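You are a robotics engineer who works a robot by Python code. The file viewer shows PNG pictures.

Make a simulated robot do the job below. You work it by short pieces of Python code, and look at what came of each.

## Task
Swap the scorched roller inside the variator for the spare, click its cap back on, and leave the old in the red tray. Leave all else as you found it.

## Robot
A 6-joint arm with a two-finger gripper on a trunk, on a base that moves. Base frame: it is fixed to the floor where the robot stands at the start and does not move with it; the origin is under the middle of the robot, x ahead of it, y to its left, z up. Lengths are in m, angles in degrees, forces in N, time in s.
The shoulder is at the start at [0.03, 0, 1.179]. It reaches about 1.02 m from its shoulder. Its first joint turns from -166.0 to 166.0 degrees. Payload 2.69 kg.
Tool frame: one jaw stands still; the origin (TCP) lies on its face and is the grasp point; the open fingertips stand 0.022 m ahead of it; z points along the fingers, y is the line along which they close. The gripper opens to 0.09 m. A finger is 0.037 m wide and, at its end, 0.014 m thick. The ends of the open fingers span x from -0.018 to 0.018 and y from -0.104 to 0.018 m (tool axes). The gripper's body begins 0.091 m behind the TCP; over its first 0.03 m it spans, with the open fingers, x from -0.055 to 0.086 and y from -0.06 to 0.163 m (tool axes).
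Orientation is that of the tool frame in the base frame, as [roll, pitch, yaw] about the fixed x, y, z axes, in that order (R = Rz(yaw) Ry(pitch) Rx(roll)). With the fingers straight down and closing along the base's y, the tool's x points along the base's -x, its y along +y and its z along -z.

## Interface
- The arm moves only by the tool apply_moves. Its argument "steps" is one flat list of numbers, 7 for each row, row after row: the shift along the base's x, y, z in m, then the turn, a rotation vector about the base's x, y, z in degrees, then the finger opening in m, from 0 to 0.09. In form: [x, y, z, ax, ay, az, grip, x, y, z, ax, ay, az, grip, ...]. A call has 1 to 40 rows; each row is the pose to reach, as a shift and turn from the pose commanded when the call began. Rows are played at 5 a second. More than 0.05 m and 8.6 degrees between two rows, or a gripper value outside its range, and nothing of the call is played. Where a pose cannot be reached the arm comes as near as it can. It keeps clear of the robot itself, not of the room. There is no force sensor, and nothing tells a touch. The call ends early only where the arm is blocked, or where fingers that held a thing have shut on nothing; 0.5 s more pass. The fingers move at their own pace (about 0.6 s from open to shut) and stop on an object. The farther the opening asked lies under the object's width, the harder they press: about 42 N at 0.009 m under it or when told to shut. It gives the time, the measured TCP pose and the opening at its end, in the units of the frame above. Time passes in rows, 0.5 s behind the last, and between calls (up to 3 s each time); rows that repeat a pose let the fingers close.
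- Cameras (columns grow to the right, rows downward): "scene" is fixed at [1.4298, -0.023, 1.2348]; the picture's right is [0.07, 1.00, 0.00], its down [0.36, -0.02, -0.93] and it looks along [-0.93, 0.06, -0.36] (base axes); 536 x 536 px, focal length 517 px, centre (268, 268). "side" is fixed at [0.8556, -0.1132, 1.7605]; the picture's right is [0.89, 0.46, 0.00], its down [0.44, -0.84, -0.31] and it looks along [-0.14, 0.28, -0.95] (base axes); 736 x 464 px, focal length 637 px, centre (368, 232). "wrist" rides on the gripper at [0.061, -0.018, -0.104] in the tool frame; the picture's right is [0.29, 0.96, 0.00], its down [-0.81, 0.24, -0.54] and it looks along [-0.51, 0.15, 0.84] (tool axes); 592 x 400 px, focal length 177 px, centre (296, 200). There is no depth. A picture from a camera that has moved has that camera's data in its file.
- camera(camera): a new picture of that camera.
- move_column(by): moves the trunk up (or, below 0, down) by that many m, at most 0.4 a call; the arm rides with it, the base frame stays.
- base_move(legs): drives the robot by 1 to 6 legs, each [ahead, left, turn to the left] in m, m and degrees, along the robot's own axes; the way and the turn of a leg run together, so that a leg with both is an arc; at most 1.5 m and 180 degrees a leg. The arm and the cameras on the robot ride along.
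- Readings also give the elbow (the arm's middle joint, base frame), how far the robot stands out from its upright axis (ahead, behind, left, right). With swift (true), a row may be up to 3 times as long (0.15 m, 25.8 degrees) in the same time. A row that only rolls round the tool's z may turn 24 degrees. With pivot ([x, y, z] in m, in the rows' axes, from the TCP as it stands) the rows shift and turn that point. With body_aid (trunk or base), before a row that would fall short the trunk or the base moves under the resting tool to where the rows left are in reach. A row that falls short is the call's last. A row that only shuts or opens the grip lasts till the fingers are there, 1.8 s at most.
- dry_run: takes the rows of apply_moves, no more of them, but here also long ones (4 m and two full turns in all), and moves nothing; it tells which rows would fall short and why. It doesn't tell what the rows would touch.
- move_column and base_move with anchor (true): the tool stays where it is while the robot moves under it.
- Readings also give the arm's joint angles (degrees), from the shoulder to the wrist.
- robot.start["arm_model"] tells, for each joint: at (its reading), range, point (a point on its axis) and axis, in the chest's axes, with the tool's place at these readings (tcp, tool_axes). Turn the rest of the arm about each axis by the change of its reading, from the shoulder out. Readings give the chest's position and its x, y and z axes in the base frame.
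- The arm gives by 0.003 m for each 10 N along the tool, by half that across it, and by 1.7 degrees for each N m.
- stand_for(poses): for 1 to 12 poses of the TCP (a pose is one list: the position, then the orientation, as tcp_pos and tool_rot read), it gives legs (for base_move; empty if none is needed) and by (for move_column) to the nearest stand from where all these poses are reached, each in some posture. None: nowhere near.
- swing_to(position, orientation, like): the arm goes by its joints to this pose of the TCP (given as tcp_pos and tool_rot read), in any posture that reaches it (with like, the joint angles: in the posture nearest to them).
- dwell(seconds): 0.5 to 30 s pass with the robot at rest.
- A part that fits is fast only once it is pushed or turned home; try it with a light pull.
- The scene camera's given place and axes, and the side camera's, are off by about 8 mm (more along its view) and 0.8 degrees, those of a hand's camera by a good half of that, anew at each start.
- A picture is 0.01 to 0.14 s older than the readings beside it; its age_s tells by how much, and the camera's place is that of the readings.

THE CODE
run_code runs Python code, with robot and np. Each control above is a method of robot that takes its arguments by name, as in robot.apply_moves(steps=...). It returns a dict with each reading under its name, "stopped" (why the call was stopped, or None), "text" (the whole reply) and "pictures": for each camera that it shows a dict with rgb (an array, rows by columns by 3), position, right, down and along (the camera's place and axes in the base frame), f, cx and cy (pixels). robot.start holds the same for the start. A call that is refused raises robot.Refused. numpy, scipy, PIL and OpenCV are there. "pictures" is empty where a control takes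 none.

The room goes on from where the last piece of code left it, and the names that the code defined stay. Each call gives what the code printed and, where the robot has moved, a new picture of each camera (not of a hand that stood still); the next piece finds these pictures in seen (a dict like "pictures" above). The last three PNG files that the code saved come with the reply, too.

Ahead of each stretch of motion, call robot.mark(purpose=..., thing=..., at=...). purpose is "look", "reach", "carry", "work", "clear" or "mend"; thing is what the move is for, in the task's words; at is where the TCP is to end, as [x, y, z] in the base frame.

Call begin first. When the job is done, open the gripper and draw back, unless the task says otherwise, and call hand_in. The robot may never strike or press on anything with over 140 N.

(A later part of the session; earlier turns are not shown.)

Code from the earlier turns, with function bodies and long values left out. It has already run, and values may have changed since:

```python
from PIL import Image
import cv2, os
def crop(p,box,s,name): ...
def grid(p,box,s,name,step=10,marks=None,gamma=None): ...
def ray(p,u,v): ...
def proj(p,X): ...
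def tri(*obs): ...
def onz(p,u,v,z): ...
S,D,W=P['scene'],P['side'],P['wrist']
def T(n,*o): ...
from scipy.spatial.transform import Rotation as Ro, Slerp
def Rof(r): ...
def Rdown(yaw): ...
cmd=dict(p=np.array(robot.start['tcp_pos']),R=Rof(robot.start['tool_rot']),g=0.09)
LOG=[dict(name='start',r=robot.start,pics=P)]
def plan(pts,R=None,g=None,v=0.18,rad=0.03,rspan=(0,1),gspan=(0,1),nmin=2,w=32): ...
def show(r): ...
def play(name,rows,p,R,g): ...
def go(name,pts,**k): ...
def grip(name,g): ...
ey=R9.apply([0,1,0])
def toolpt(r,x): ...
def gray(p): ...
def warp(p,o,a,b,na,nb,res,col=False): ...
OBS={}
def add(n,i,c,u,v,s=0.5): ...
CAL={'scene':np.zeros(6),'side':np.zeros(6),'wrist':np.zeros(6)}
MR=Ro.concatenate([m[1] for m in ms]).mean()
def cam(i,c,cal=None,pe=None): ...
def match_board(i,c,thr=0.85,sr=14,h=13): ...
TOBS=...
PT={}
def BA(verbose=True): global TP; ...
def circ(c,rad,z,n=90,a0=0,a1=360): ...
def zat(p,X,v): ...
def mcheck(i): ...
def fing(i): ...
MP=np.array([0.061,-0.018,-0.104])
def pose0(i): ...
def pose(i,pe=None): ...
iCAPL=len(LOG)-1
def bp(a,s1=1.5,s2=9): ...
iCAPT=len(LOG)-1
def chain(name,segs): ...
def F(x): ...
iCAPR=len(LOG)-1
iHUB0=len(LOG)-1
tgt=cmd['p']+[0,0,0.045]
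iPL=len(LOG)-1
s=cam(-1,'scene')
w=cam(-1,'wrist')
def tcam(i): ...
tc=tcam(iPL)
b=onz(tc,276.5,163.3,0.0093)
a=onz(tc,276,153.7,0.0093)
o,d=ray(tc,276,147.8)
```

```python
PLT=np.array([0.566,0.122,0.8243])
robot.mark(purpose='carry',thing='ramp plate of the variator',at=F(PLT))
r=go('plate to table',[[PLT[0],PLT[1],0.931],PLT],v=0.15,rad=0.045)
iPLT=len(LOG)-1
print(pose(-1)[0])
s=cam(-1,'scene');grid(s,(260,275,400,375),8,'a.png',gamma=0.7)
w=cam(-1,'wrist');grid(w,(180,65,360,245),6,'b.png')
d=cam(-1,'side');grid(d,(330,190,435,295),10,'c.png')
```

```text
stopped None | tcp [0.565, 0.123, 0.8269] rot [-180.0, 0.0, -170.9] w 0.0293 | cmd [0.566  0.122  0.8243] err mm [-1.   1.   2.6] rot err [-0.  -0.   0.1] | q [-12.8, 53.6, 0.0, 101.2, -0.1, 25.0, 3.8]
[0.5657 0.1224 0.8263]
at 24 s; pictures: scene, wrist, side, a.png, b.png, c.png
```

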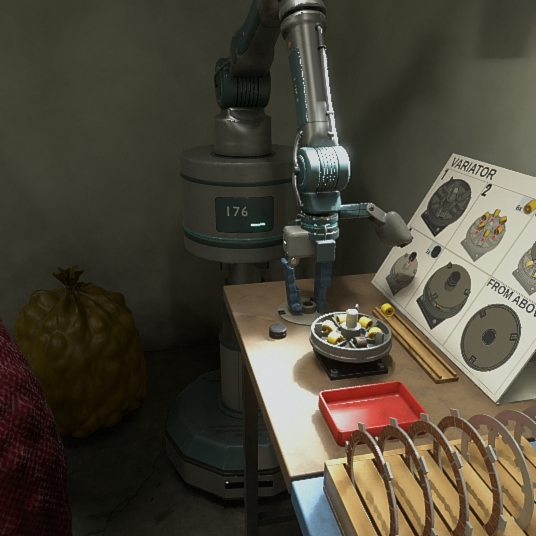

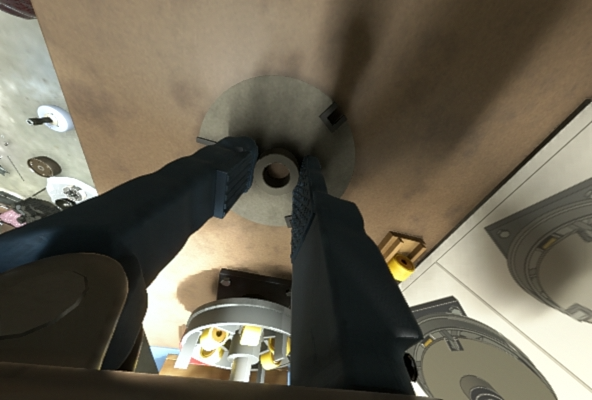

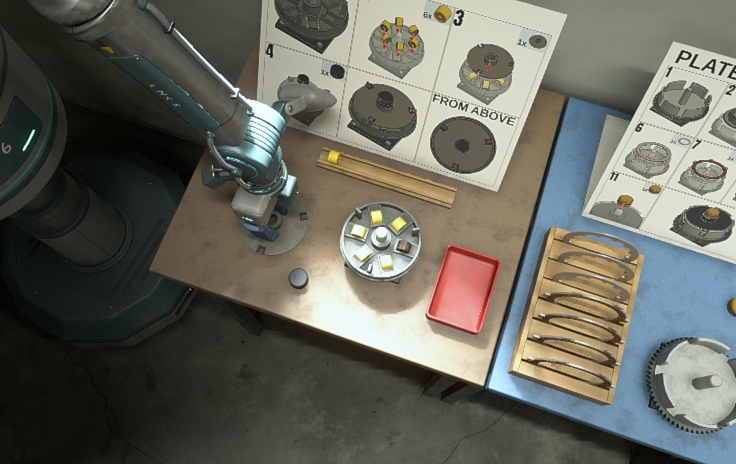

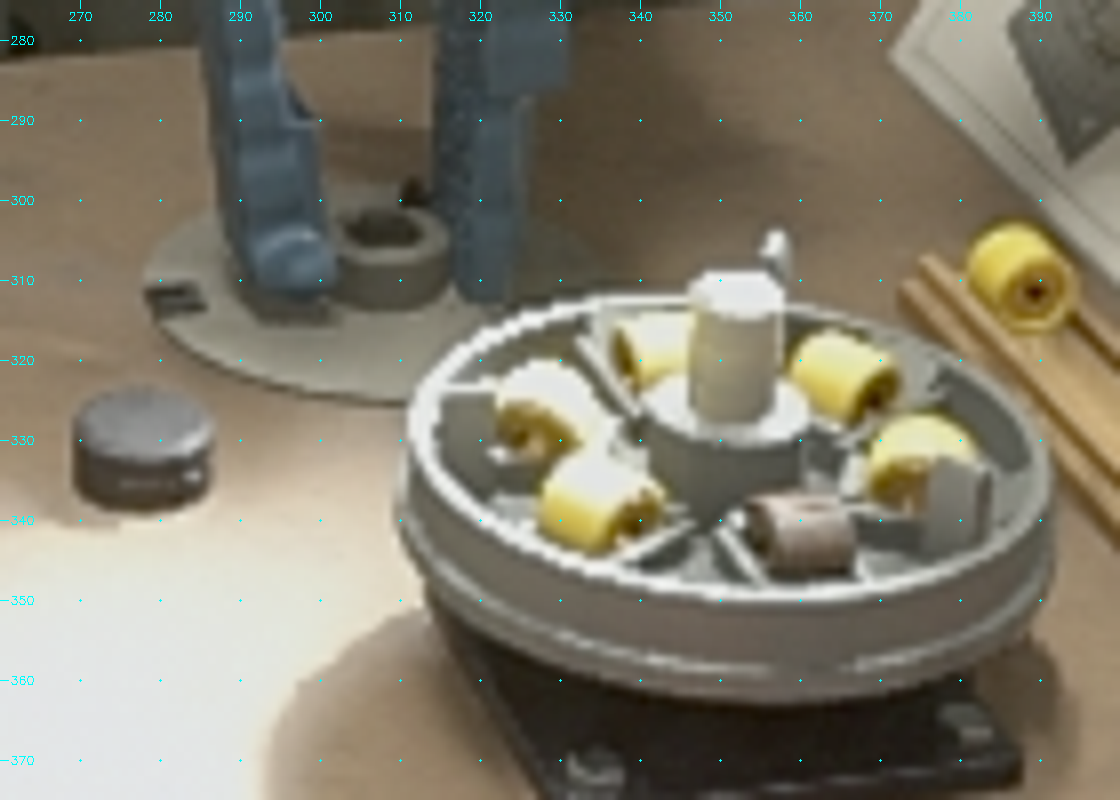

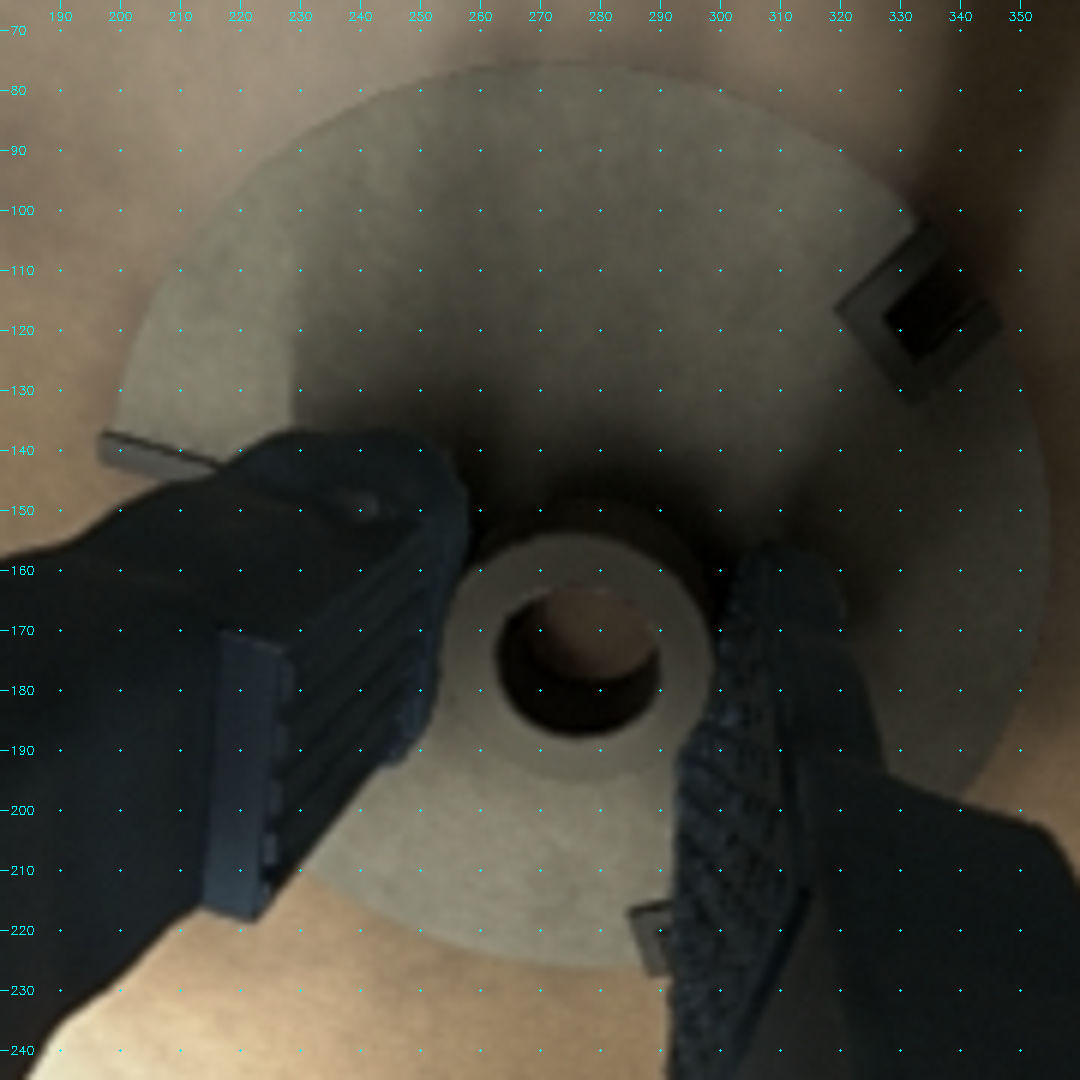

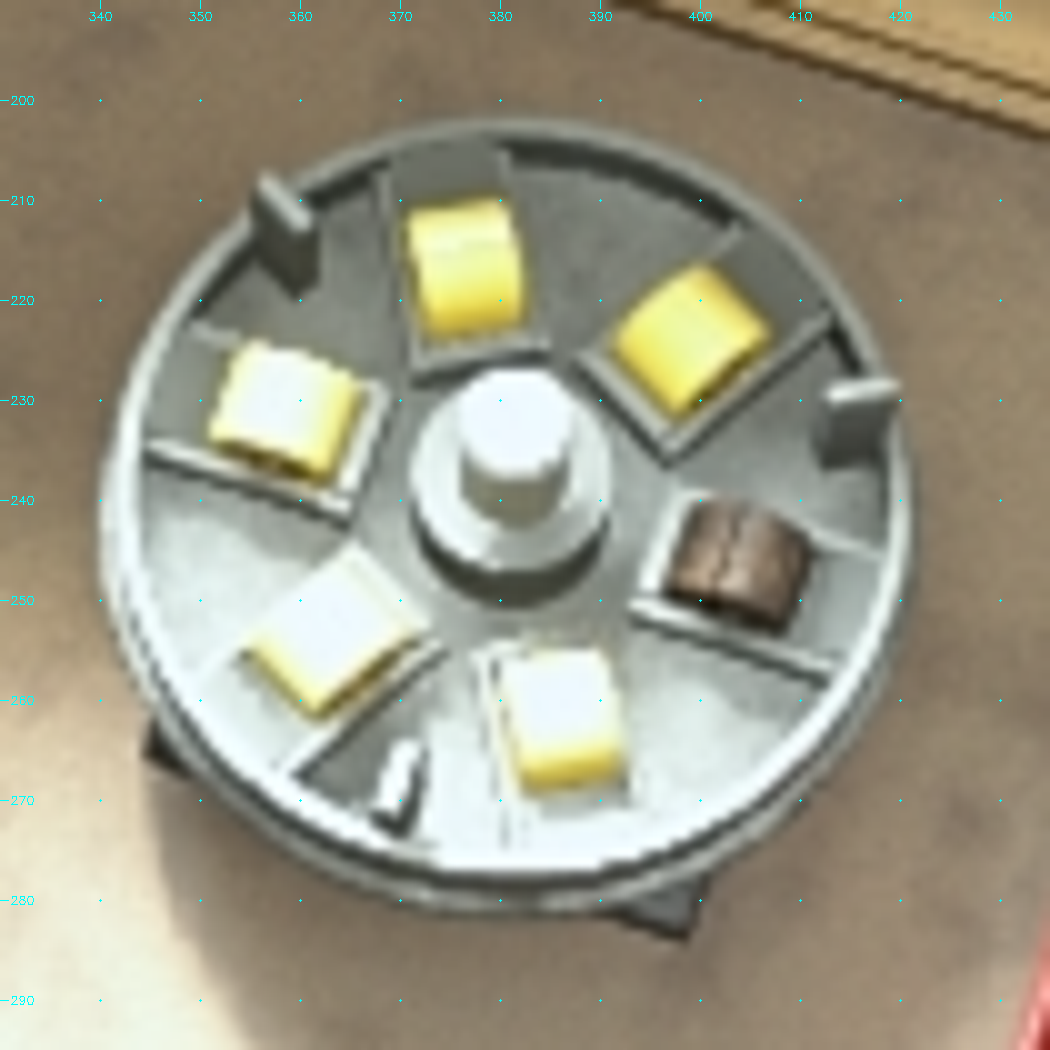

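```python
def intool(i,c,u,v,x):
    t,Rr=pose(i);o,d=ray(cam(i,c),u,v);o=Rr.inv().apply(o-t);d=Rr.inv().apply(d);return o+d*(x-o[0])/d[0]
print('hover w=.05')
for n,uv in dict(centre=(334,264.3),inner=(340.4,264),outer=(327.6,264.5),bottom=(334,270.8),padtop=(343.5,240.7),padbot=(339.8,257),hinge=(345.3,200),backtop=(335,200),back=(328.6,256)).items(): print(n,intool(1,'scene',*uv,-0.016))
for n,uv in dict(tipin=(373,271),tipout=(379.6,270),mid=(383,253),step0=(385,236),step1=(391,234),top=(394.3,200)).items(): print(n,intool(1,'scene',*uv,-0.015))
print('w=.0279')
for n,uv in dict(centre=(342.2,292.3),inner=(348.1,293),bottom=(342,297.7),padtop=(346,270.5),padbot=(346.2,285)).items(): print(n,intool(iCAPL,'scene',*uv,-0.016))
for n,uv in dict(centre=(266.3,331.7),inner=(271.7,333),bottom=(266,336.9)).items(): print(n,intool(iCAPT,'scene',*uv,-0.016))
s=cam(-1,'scene');grid(s,(318,305,398,360),15,'a.png',step=5)
d=cam(-1,'side');grid(d,(370,215,425,275),18,'b.png',step=5,gamma=1.4)
w=cam(-1,'wrist');grid(w,(170,285,300,390),9,'c.png',gamma=1.3)
```

```text
hover w=.05
centre [-0.016  -0.0605  0.0065]
inner [-0.016  -0.0511  0.0068]
outer [-0.016  -0.0698  0.0061]
bottom [-0.016  -0.06    0.0163]
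padtop [-0.016  -0.0488 -0.0271]
padbot [-0.016  -0.0527 -0.0037]
hinge [-0.016  -0.0499 -0.0839]
backtop [-0.016  -0.0643 -0.0846]
back [-0.016  -0.0691 -0.0064]
tipin [-0.015  -0.0009  0.0218]
tipout [-0.015   0.0092  0.0211]
mid [-0.015   0.0119 -0.0044]
step0 [-0.015   0.0125 -0.0295]
step1 [-0.015   0.0213 -0.0318]
top [-0.015   0.0212 -0.0802]
w=.0279
centre [-0.016  -0.0394  0.0061]
inner [-0.016  -0.0304  0.008 ]
bottom [-0.016  -0.0392  0.0145]
padtop [-0.016  -0.0357 -0.0268]
padbot [-0.016  -0.034  -0.0047]
centre [-0.016  -0.0388  0.0044]
inner [-0.016  -0.0297  0.0078]
bottom [-0.016  -0.0393  0.014 ]
at 24 s; pictures: a.png, b.png, c.png
```

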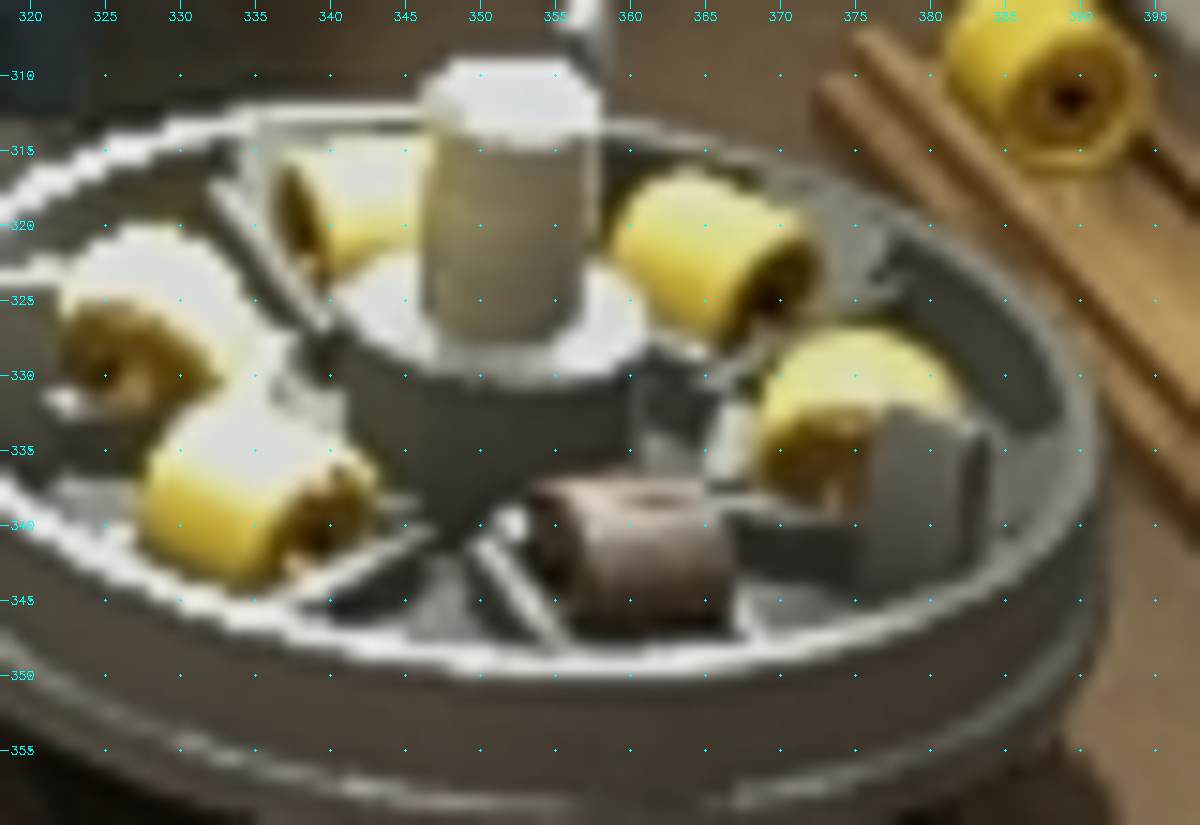

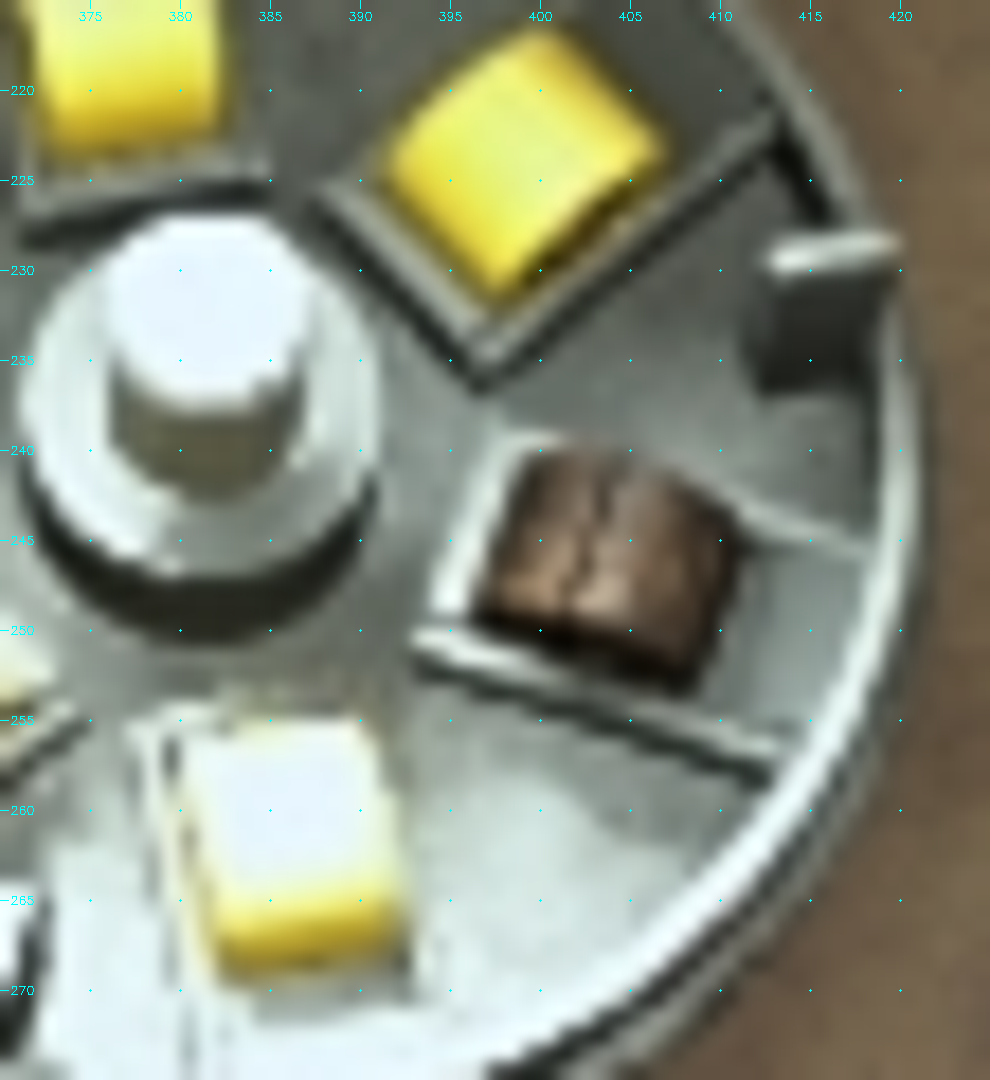

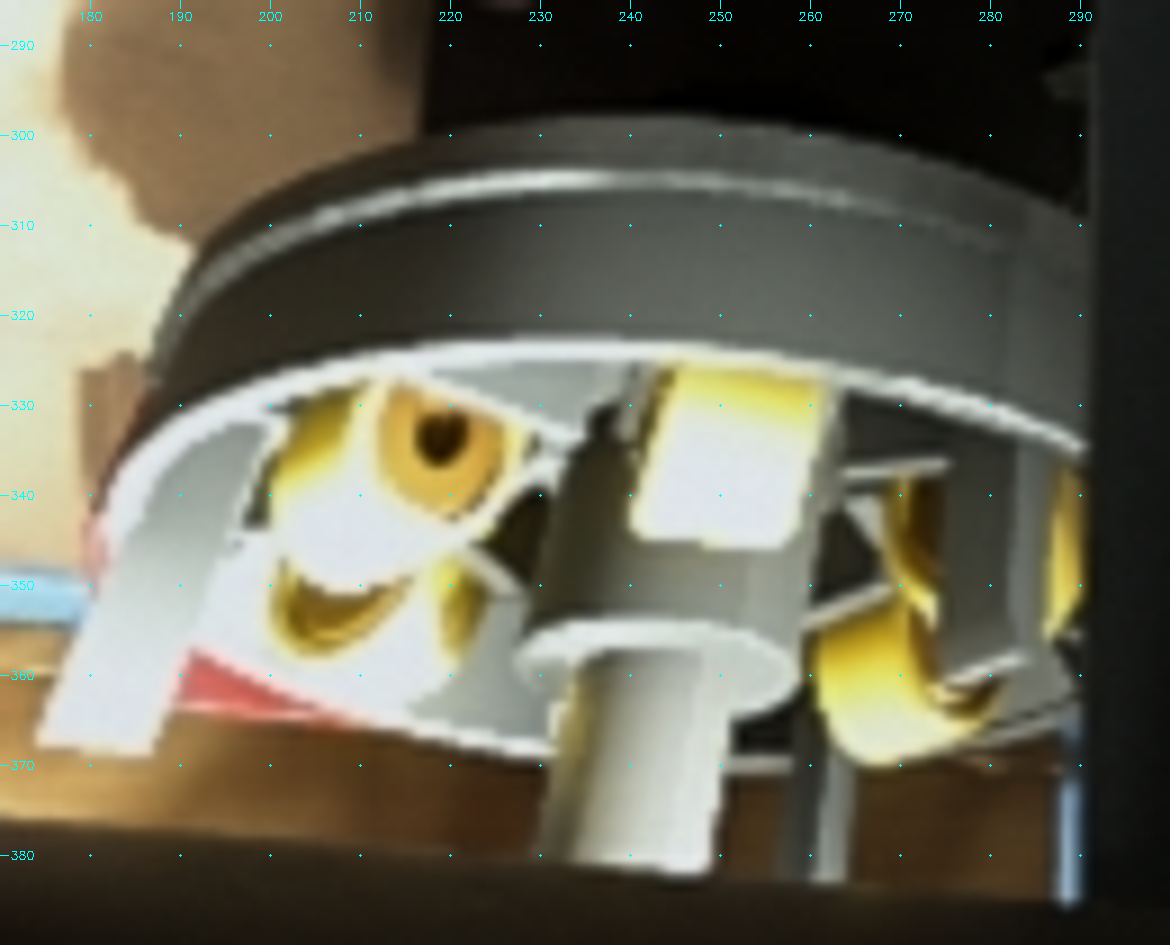

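```python
print([match_board(i,'wrist') for i in (iCAPT,iHUB0,iPL,iPLT)])
for i in (iCAPT,iHUB0,iPL,iPLT):
    for n in list(OBS):
        if n[0]=='b' and n in PT and (i,'wrist') in OBS[n] and np.abs(proj(cam(i,'wrist'),PT[n])-OBS[n][(i,'wrist')][:2]).max()>3.5: print('drop',n,i);OBS[n].pop((i,'wrist'))
add('shaft',iPLT,'scene',352,311.8);add('shaft',iPLT,'side',381.5,232.3);add('shaft',iHUB0,'wrist',273.3,180.3)
add('fin1',iPLT,'wrist',180.3,368.3);add('fin3',iHUB0,'wrist',337.5,116)
TOBS.append(('tip-',iCAPT,'scene',288.5,337.3));TOBS.append(('tip-',iHUB0,'scene',365.2,326.7))
BA(verbose=True)
s=cam(iPLT,'scene');d=cam(iPLT,'side');w=cam(iPLT,'wrist')
C=(PT['shaft']+PT['cap'])/2*[1,1,0]
for n in('fin1','fin2','fin3'):
    q=PT[n]-C;print(n,np.hypot(*q[:2]),np.degrees(np.arctan2(q[1],q[0])))
```

```text
[2, 8, 11, 3]
drop b7 7
drop b11 7
drop b11 9
rms 0.5227448325250846 TP [ 0.0145  0.0211 -0.0446] [0.0002 0.001  0.0011]
scene [-11.5   0.3  -7.3] [ 0.12 -0.29  0.2 ] sd [1.5 1.8 2.3] [0.11 0.15 0.12]
side [-1.4 -4.3  1.4] [ 0.06 -0.13  0.26] sd [2.9 3.1 2.4] [0.19 0.17 0.12]
wrist [-9.3  0.5  6.2] [-0.19 -0.12  0.03] sd [0.4 0.2 1.1] [0.12 0.12 0.1 ]
pose 0 [0. 0. 0.] [-0.11 -0.03 -0.  ]
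pose 1 [ 0.1  0.3 -0. ] [ 0.1  -0.01  0.03]
pose 2 [-0.  -0.6 -0.2] [-0.03 -0.02 -0.03]
pose 3 [-0.3  0.4 -0. ] [0.   0.02 0.  ]
pose 4 [-0.1 -0.1  0.4] [0.02 0.04 0.07]
pose 5 [-0.2  0.1  0.3] [ 0.08 -0.05  0.11]
pose 7 [ 0.3  0.  -0.1] [-0.06  0.01 -0.07]
pose 9 [ 0.3 -0.1  0.2] [ 0.03 -0.04 -0.07]
pose 10 [-0.1 -0.1 -0.5] [ 0.    0.14 -0.04]
cap [0.7386 0.1472 0.894 ] [0.4 0.4 1.2] maxres 0.6
basec [0.7895 0.1108 0.8009] [1.2 1.  1.7] maxres 0.4
spare [0.6027 0.2452 0.8192] [0.7 0.7 1.4] maxres 0.6
tray1 [0.8501 0.0827 0.8245] [1.4 1.1 2. ] maxres 0.9
tray2 [0.8319 0.1962 0.8239] [1.  0.9 1.6] maxres 0.8
tray3 [0.9291 0.0952 0.8247] [1.  0.9 1.6] maxres 0.5
tabc [ 0.4352 -0.0498  0.7981] [1.2 1.2 2. ] maxres 0.8
fin1 [0.747  0.096  0.8714] [0.5 0.4 1.2] maxres 0.6
fin2 [0.78   0.1804 0.8706] [0.6 0.5 1.3] maxres 0.2
fin3 [0.691  0.1663 0.8721] [0.4 0.4 1.4] maxres 0.7
shaft [0.7388 0.1471 0.8855] [0.5 0.4 1.2] maxres 0.3
tip+ 0 wrist [-0.5  0.1]
tip- 0 wrist [-0.2 -0.4]
top+ 0 wrist [ 0.2 -0.2]
top- 0 wrist [0.  0.3]
tip+ 1 scene [ 0.6 -0.2]
tip- 1 scene [ 0.4 -0.7]
top+ 1 scene [0.2 0.5]
top- 1 scene [-0.2 -0.1]
tip- 0 scene [0.  0.1]
tip- 2 scene [-0.1  0.2]
tip- 4 scene [-0.3  0.1]
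tip- 5 scene [0.2 0.3]
tip- 7 scene [0.1 0.1]
fin1 0.051776858429617295 -80.82032351256652
fin2 0.05303256910609127 38.844395864733954
fin3 0.05147416843850393 158.04867850866978
at 24 s; pictures: none, as the robot has not moved
```

```python
AZ=8.7;C=np.array([0.7389,0.1472,0])
def loc(X,az=AZ): return Ro.from_euler('z',-az,degrees=True).apply(np.asarray(X)-C)
def glob(Q,az=AZ): return Ro.from_euler('z',az,degrees=True).apply(np.asarray(Q,float))+C
def TL(n,az,*o):
    X,e=tri(*o);print(n,loc(X,az),np.round(e,4))
TL('scorched',AZ,(s,360,342.6),(d,403.6,246.5))
TL('rib- inner',AZ,(s,350,340.8),(d,393.3,250.2))
TL('r69',AZ+60,(s,375.4,333.7),(d,399.1,224.3))
TL('r129',AZ+120,(s,365.7,322.4),(d,376.6,217))
TL('r-51',AZ-60,(s,335.2,338),(d,386,262))
TL('r189',AZ+180,(d,358.6,231),(w,251.5,333.5))
def onv(p,u,v,vv,az=AZ):
    o,dd=ray(p,u,v);Rz=Ro.from_euler('z',-az,degrees=True);o=Rz.apply(o-C);dd=Rz.apply(dd);return o+dd*(vv-o[1])/dd[1]
print('rib-',onv(s,350,340.8,-0.0095),onv(s,355.7,348.2,-0.0095),onz(d,393.3,250.2,0.848)-C,loc(onz(d,393.3,250.2,0.848)),loc(onz(d,413,256.7,0.85)),loc(onz(d,418,245.5,0.85)))
print('rib189',onv(s,332.5,317.3,0.0095,AZ+180),onv(s,339.5,326.3,0.0095,AZ+180))
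print('rib-51',onv(s,346.3,340.4,0.0095,AZ-60),onv(s,337.5,344.8,0.0095,AZ-60))
print('rib249',onv(w,217,326.3,-0.0095,AZ+240),onv(w,234,333.3,-0.0095,AZ+240),'hole',onv(w,219,333.5,-0.0075,AZ+240))
print('rib129',onv(w,263.5,337.3,0.0095,AZ+120),onv(w,275,336.5,0.0095,AZ+120))
G=dict(ru=0.0345,rz=0.8515,rr=0.010,rl=0.0075,ribz0=0.8475,ribz1=0.8485,rim=0.856,rimr=0.0565,boss=0.862)
def seg(a,b,n=14): return np.linspace(a,b,n)
def wire():
    M=[];t=np.linspace(0,2*np.pi,36)
    for k in range(6):
        Q=[np.c_[G['ru']+G['rr']*np.cos(t),np.full(36,sg*G['rl']),G['rz']+G['rr']*np.sin(t)] for sg in(-1,1)]
        Q+=[seg([0.022,sg*0.0095,G['ribz0']],[0.055,sg*0.0095,G['ribz1']]) for sg in(-1,1)]
        M.append(glob(np.vstack(Q),AZ+60*k))
    for k in range(3): M.append(glob(np.r_[seg([0.047,0,0.8715],[0.0575,0,0.8715],6),seg([0.047,0,0.8715],[0.047,0,0.845],10)],AZ+30+120*k))
    M+=[circ(C,G['rimr'],G['rim'],150),circ(C,0.015,G['boss'],40),circ(C,0.008,0.8855,30)]
    return np.vstack(M)
M=wire()
grid(s,(308,300,398,360),13,'a.png',marks=proj(s,M))
grid(d,(335,195,425,285),12,'b.png',gamma=1.4,marks=proj(d,M))
grid(w,(170,305,300,390),9,'c.png',gamma=1.3,marks=proj(w,M))
```

```text
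scorched [0.0354 0.0006 0.853 ] [0.0002 0.0002]
rib- inner [ 0.0225 -0.0094  0.8501] [0.0001 0.0001]
r69 [ 0.0362 -0.0002  0.8547] [0.0004 0.0004]
r129 [ 0.0354 -0.0003  0.8554] [0.0003 0.0003]
r-51 [0.0363 0.0003 0.855 ] [0.0002 0.0002]
r189 [ 0.036  -0.0009  0.8534] [0.0003 0.0003]
rib- [ 0.0226 -0.0095  0.8501] [ 0.0451 -0.0095  0.8506] [ 0.0235 -0.0051  0.848 ] [ 0.0224 -0.0086  0.848 ] [ 0.0534 -0.0091  0.85  ] [0.0551 0.0099 0.85  ]
rib189 [0.0554 0.0095 0.8497] [0.0226 0.0095 0.8505]
rib-51 [0.0214 0.0095 0.8493] [0.0412 0.0095 0.8496]
rib249 [ 0.0411 -0.0095  0.8485] [ 0.0221 -0.0095  0.8488] hole [ 0.0361 -0.0075  0.8522]
rib129 [0.022  0.0095 0.8491] [0.0338 0.0095 0.8494]
at 24 s; pictures: a.png, b.png, c.png
```

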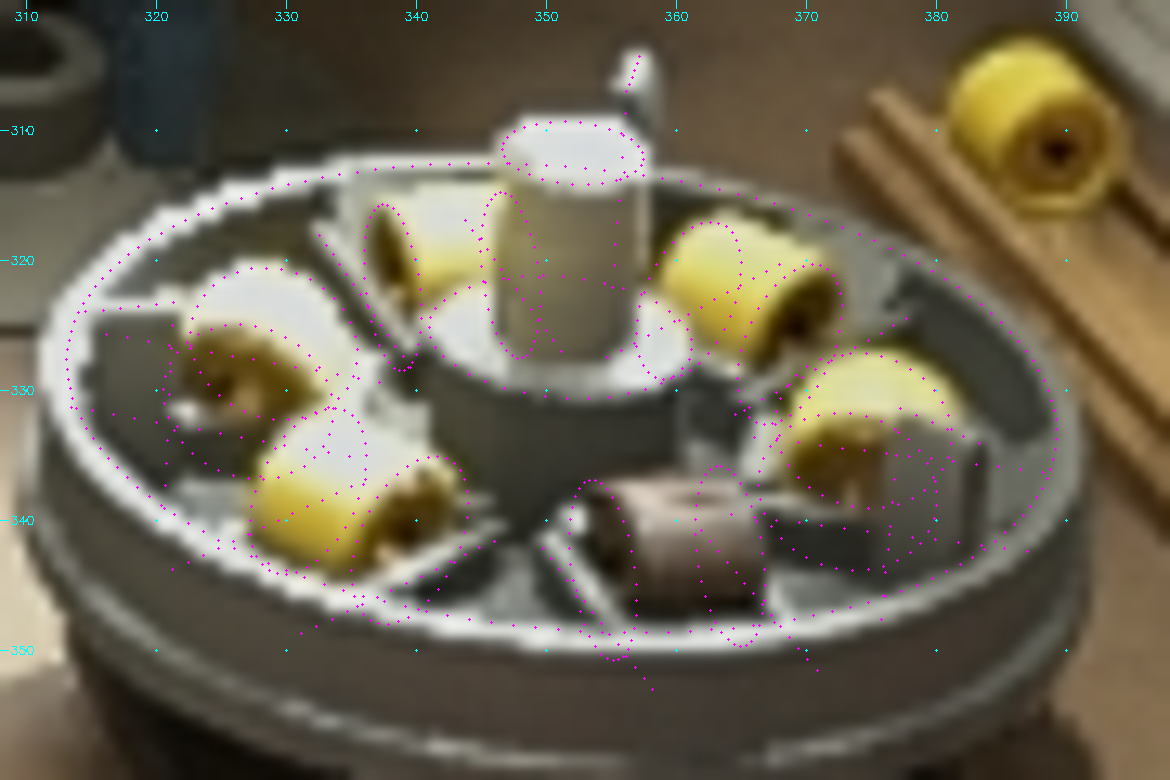

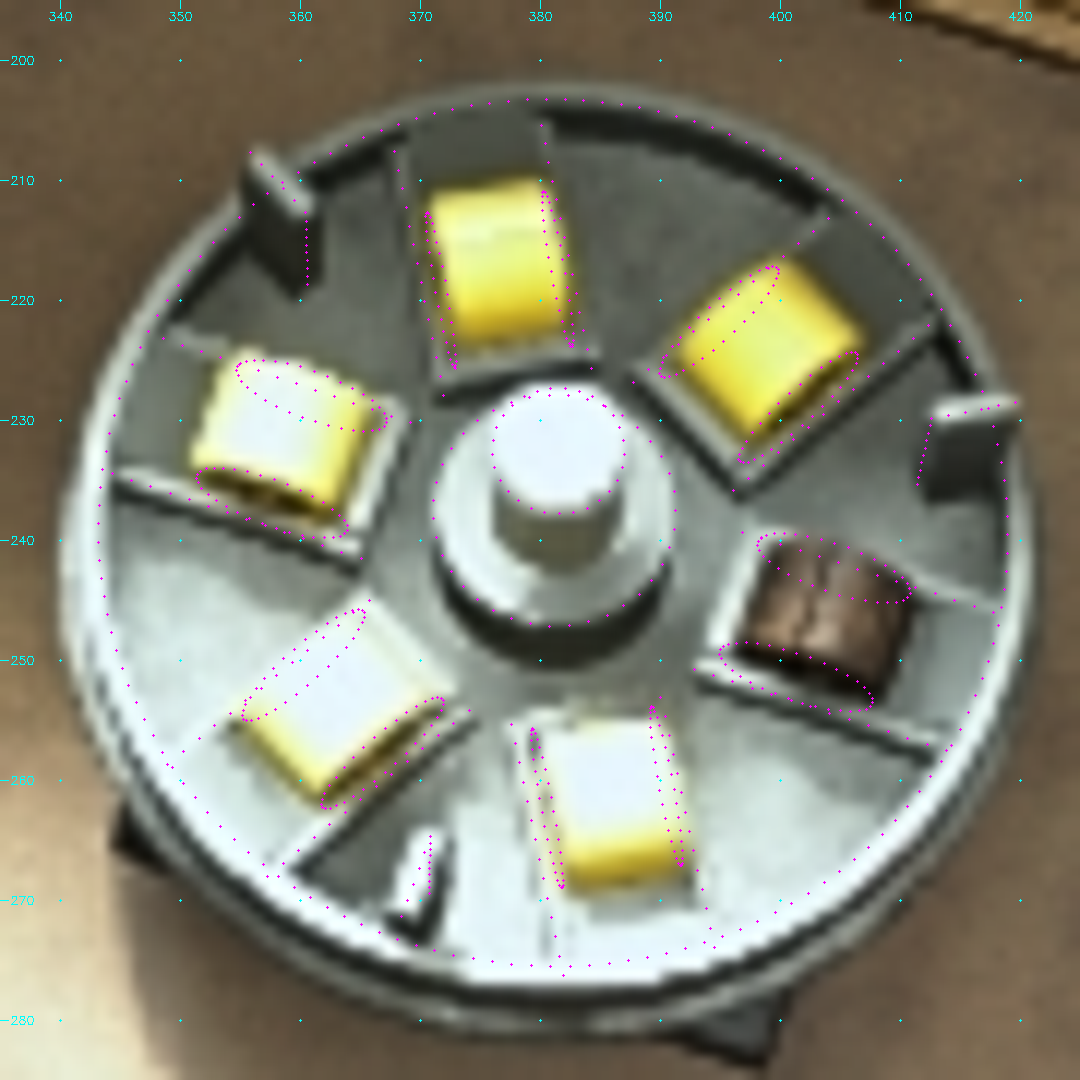

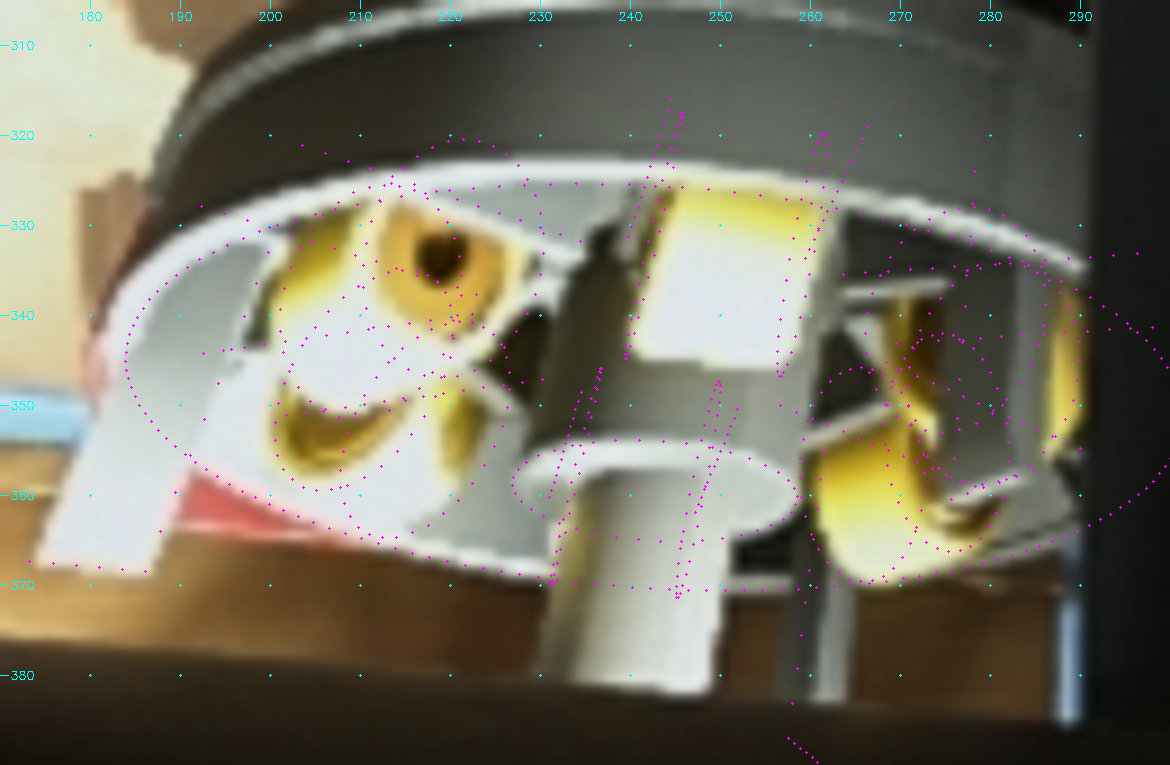

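```python
tc=tcam(0)
def onx(p,u,v,x):
    o,d=ray(p,u,v);return o+d*(x-o[0])/d[0]
obs=[(0.0279,(228.3,171.3),(223.5,219.5),(251,153)),(0.0408,(210.7,165.5),(209,214),(231.5,146.3)),(0.0897,(122,152),(134,206),(130,125))]
for wv,a,b,c in obs:
    for hw in (0.0145,0.0155): print(wv,onx(tc,*a,hw),onx(tc,*b,-hw),onx(tc,*c,hw))
grid(W,(50,95,160,220),8,'a.png',gamma=0.7)
grid(LOG[iCAPT]['pics']['wrist'],(190,125,280,230),10,'b.png',gamma=0.8)
grid(LOG[iCAPR]['pics']['scene'],(235,265,315,345),12,'c.png',gamma=0.6,step=5)
```

```text
0.0279 [ 0.0145 -0.036  -0.0279] [-0.0145 -0.0365 -0.0259] [ 0.0145 -0.0323 -0.    ]
0.0279 [ 0.0155 -0.0355 -0.0298] [-0.0155 -0.0368 -0.0248] [ 0.0155 -0.0319 -0.0027]
0.0408 [ 0.0145 -0.0436 -0.0269] [-0.0145 -0.0444 -0.0242] [ 0.0145 -0.0435  0.0017]
0.0408 [ 0.0155 -0.0429 -0.0288] [-0.0155 -0.0448 -0.0231] [ 0.0155 -0.0428 -0.001 ]
0.0897 [ 0.0145 -0.0718 -0.0342] [-0.0145 -0.0757 -0.0299] [ 0.0145 -0.0879 -0.0079]
0.0897 [ 0.0155 -0.0703 -0.0359] [-0.0155 -0.0766 -0.0289] [ 0.0155 -0.086  -0.0103]
at 24 s; pictures: a.png, b.png, c.png
```

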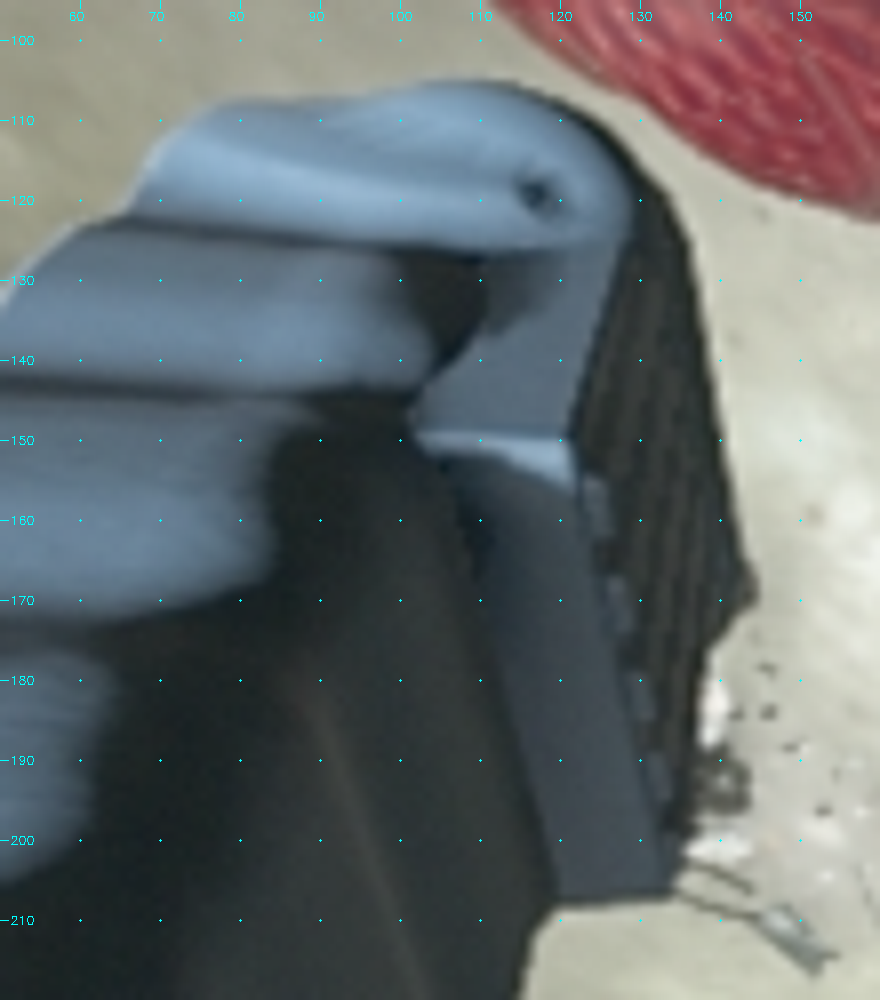

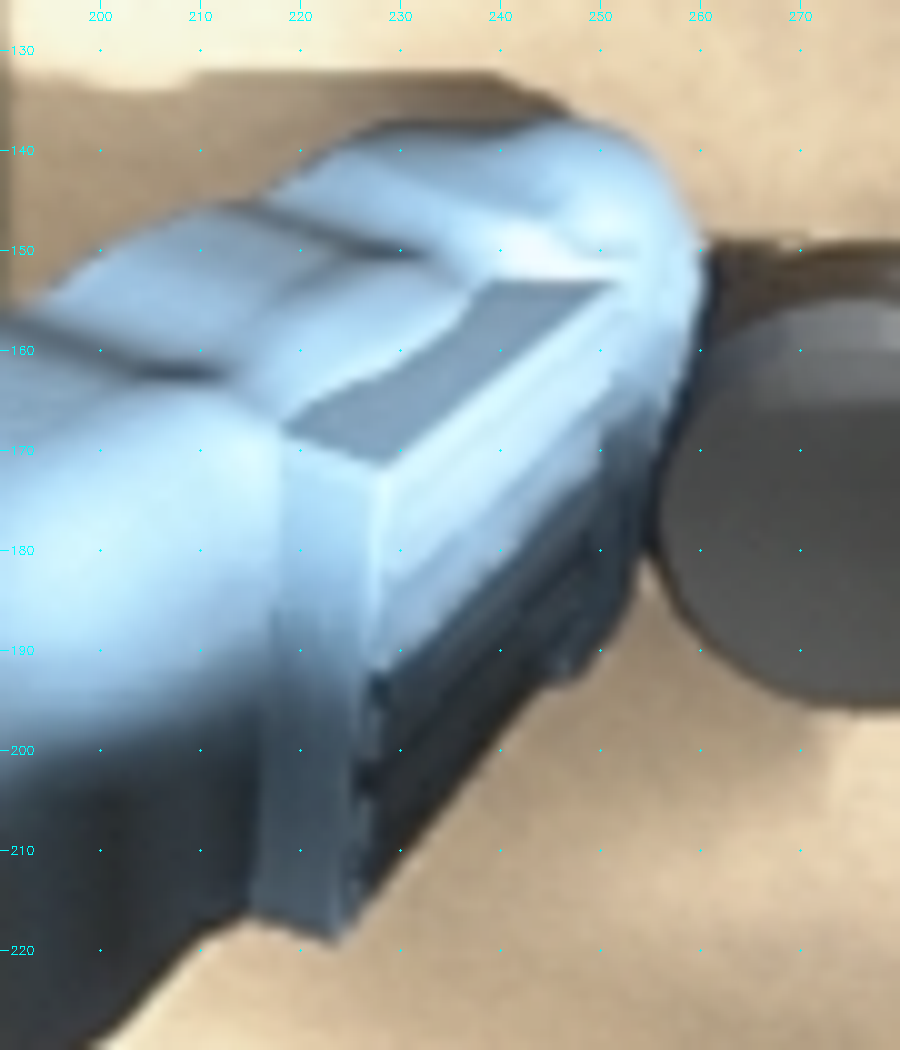

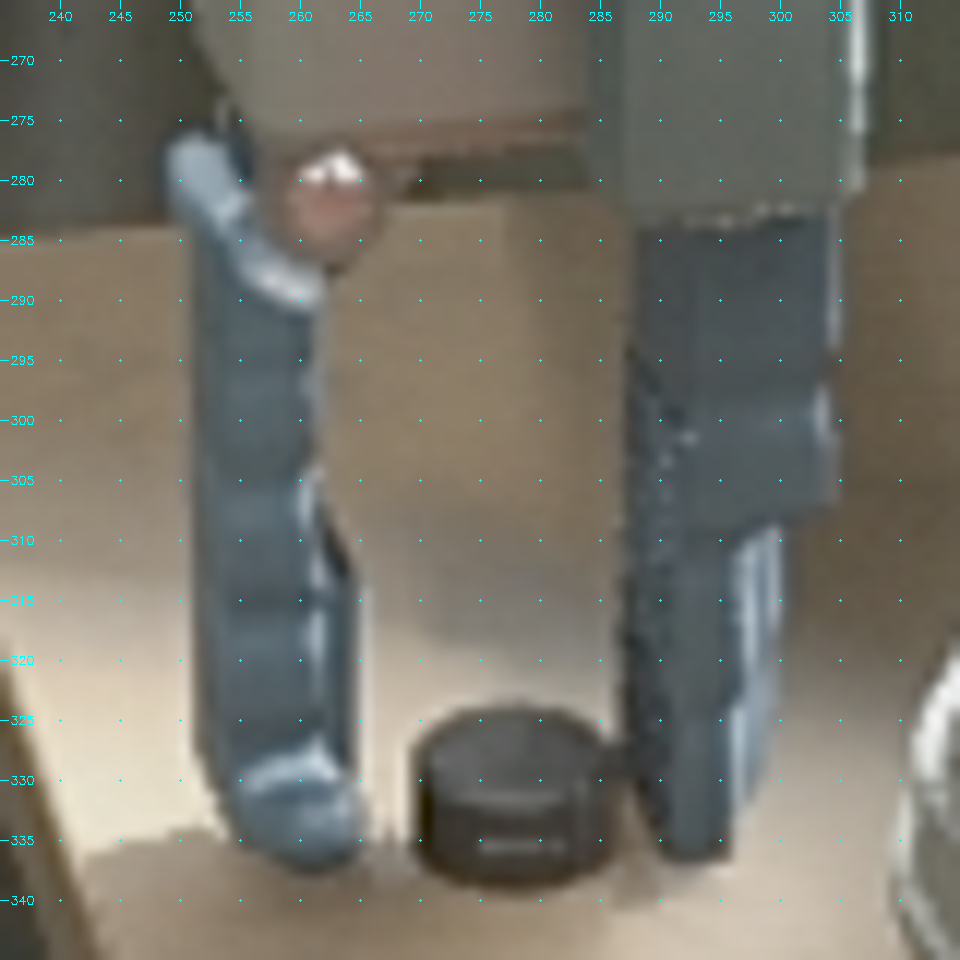

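```python
H0=np.array([-0.047,-0.083])
def ang(w): return np.interp(w,[0.0,0.0145,0.0279,0.0408,0.0897],[25.5,16,7.7,0,-31.5])
def rect(i,c,x,w):
    t,Rr=pose(i);p=cam(i,c)
    Y,Z=np.meshgrid(np.arange(-0.07,-0.03,0.0001),np.arange(-0.015,0.025,0.0001))
    a=np.radians(ang(w));dy,dz=Y-H0[0],Z-H0[1]
    y=H0[0]+dy*np.cos(a)+dz*np.sin(a);z=H0[1]-dy*np.sin(a)+dz*np.cos(a)
    X=t+Rr.apply(np.stack([np.full(y.shape,x),y,z],-1).reshape(-1,3));uv=(proj(p,X)-0.5).astype(np.float32).reshape(*y.shape,2)
    im=cv2.remap((255*(np.asarray(p['rgb'])/255.)**0.7).astype(np.uint8),uv[...,0],uv[...,1],cv2.INTER_CUBIC)[:400,:400].copy()
    for k in range(0,400,50):
        for j in range(0,400,50): cv2.circle(im,(k,j),1,(255,0,255),-1)
        cv2.putText(im,str(-70+k//10),(k,10),0,0.35,(255,255,0));cv2.putText(im,str(-15+k//10),(0,k+4),0,0.35,(255,255,0))
    return im
ims=[rect(1,'scene',-0.017,0.0501),rect(2,'scene',-0.017,0.0421),rect(iCAPR,'scene',-0.017,0.0408),rect(0,'wrist',0.017,0.0897),rect(iCAPT,'wrist',0.017,0.0279),rect(iCAPR,'wrist',0.017,0.0408)]
Image.fromarray(np.vstack([np.hstack(ims[:3]),np.hstack(ims[3:])])).save('a.png')
t,Rr=pose(1);dd=cam(1,'side')
for uv in((359,241.5),(382,248.5),(386.5,238),(359.5,233)):
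    o,d_=ray(dd,*uv);o=Rr.inv().apply(o-t);d_=Rr.inv().apply(d_);print(o+d_*(0.008-o[2])/d_[2])
```

```text
[ 0.0157 -0.0701  0.008 ]
[-0.0157 -0.0695  0.008 ]
[-0.0168 -0.054   0.008 ]
[ 0.0189 -0.0589  0.008 ]
at 24 s; pictures: a.png
```

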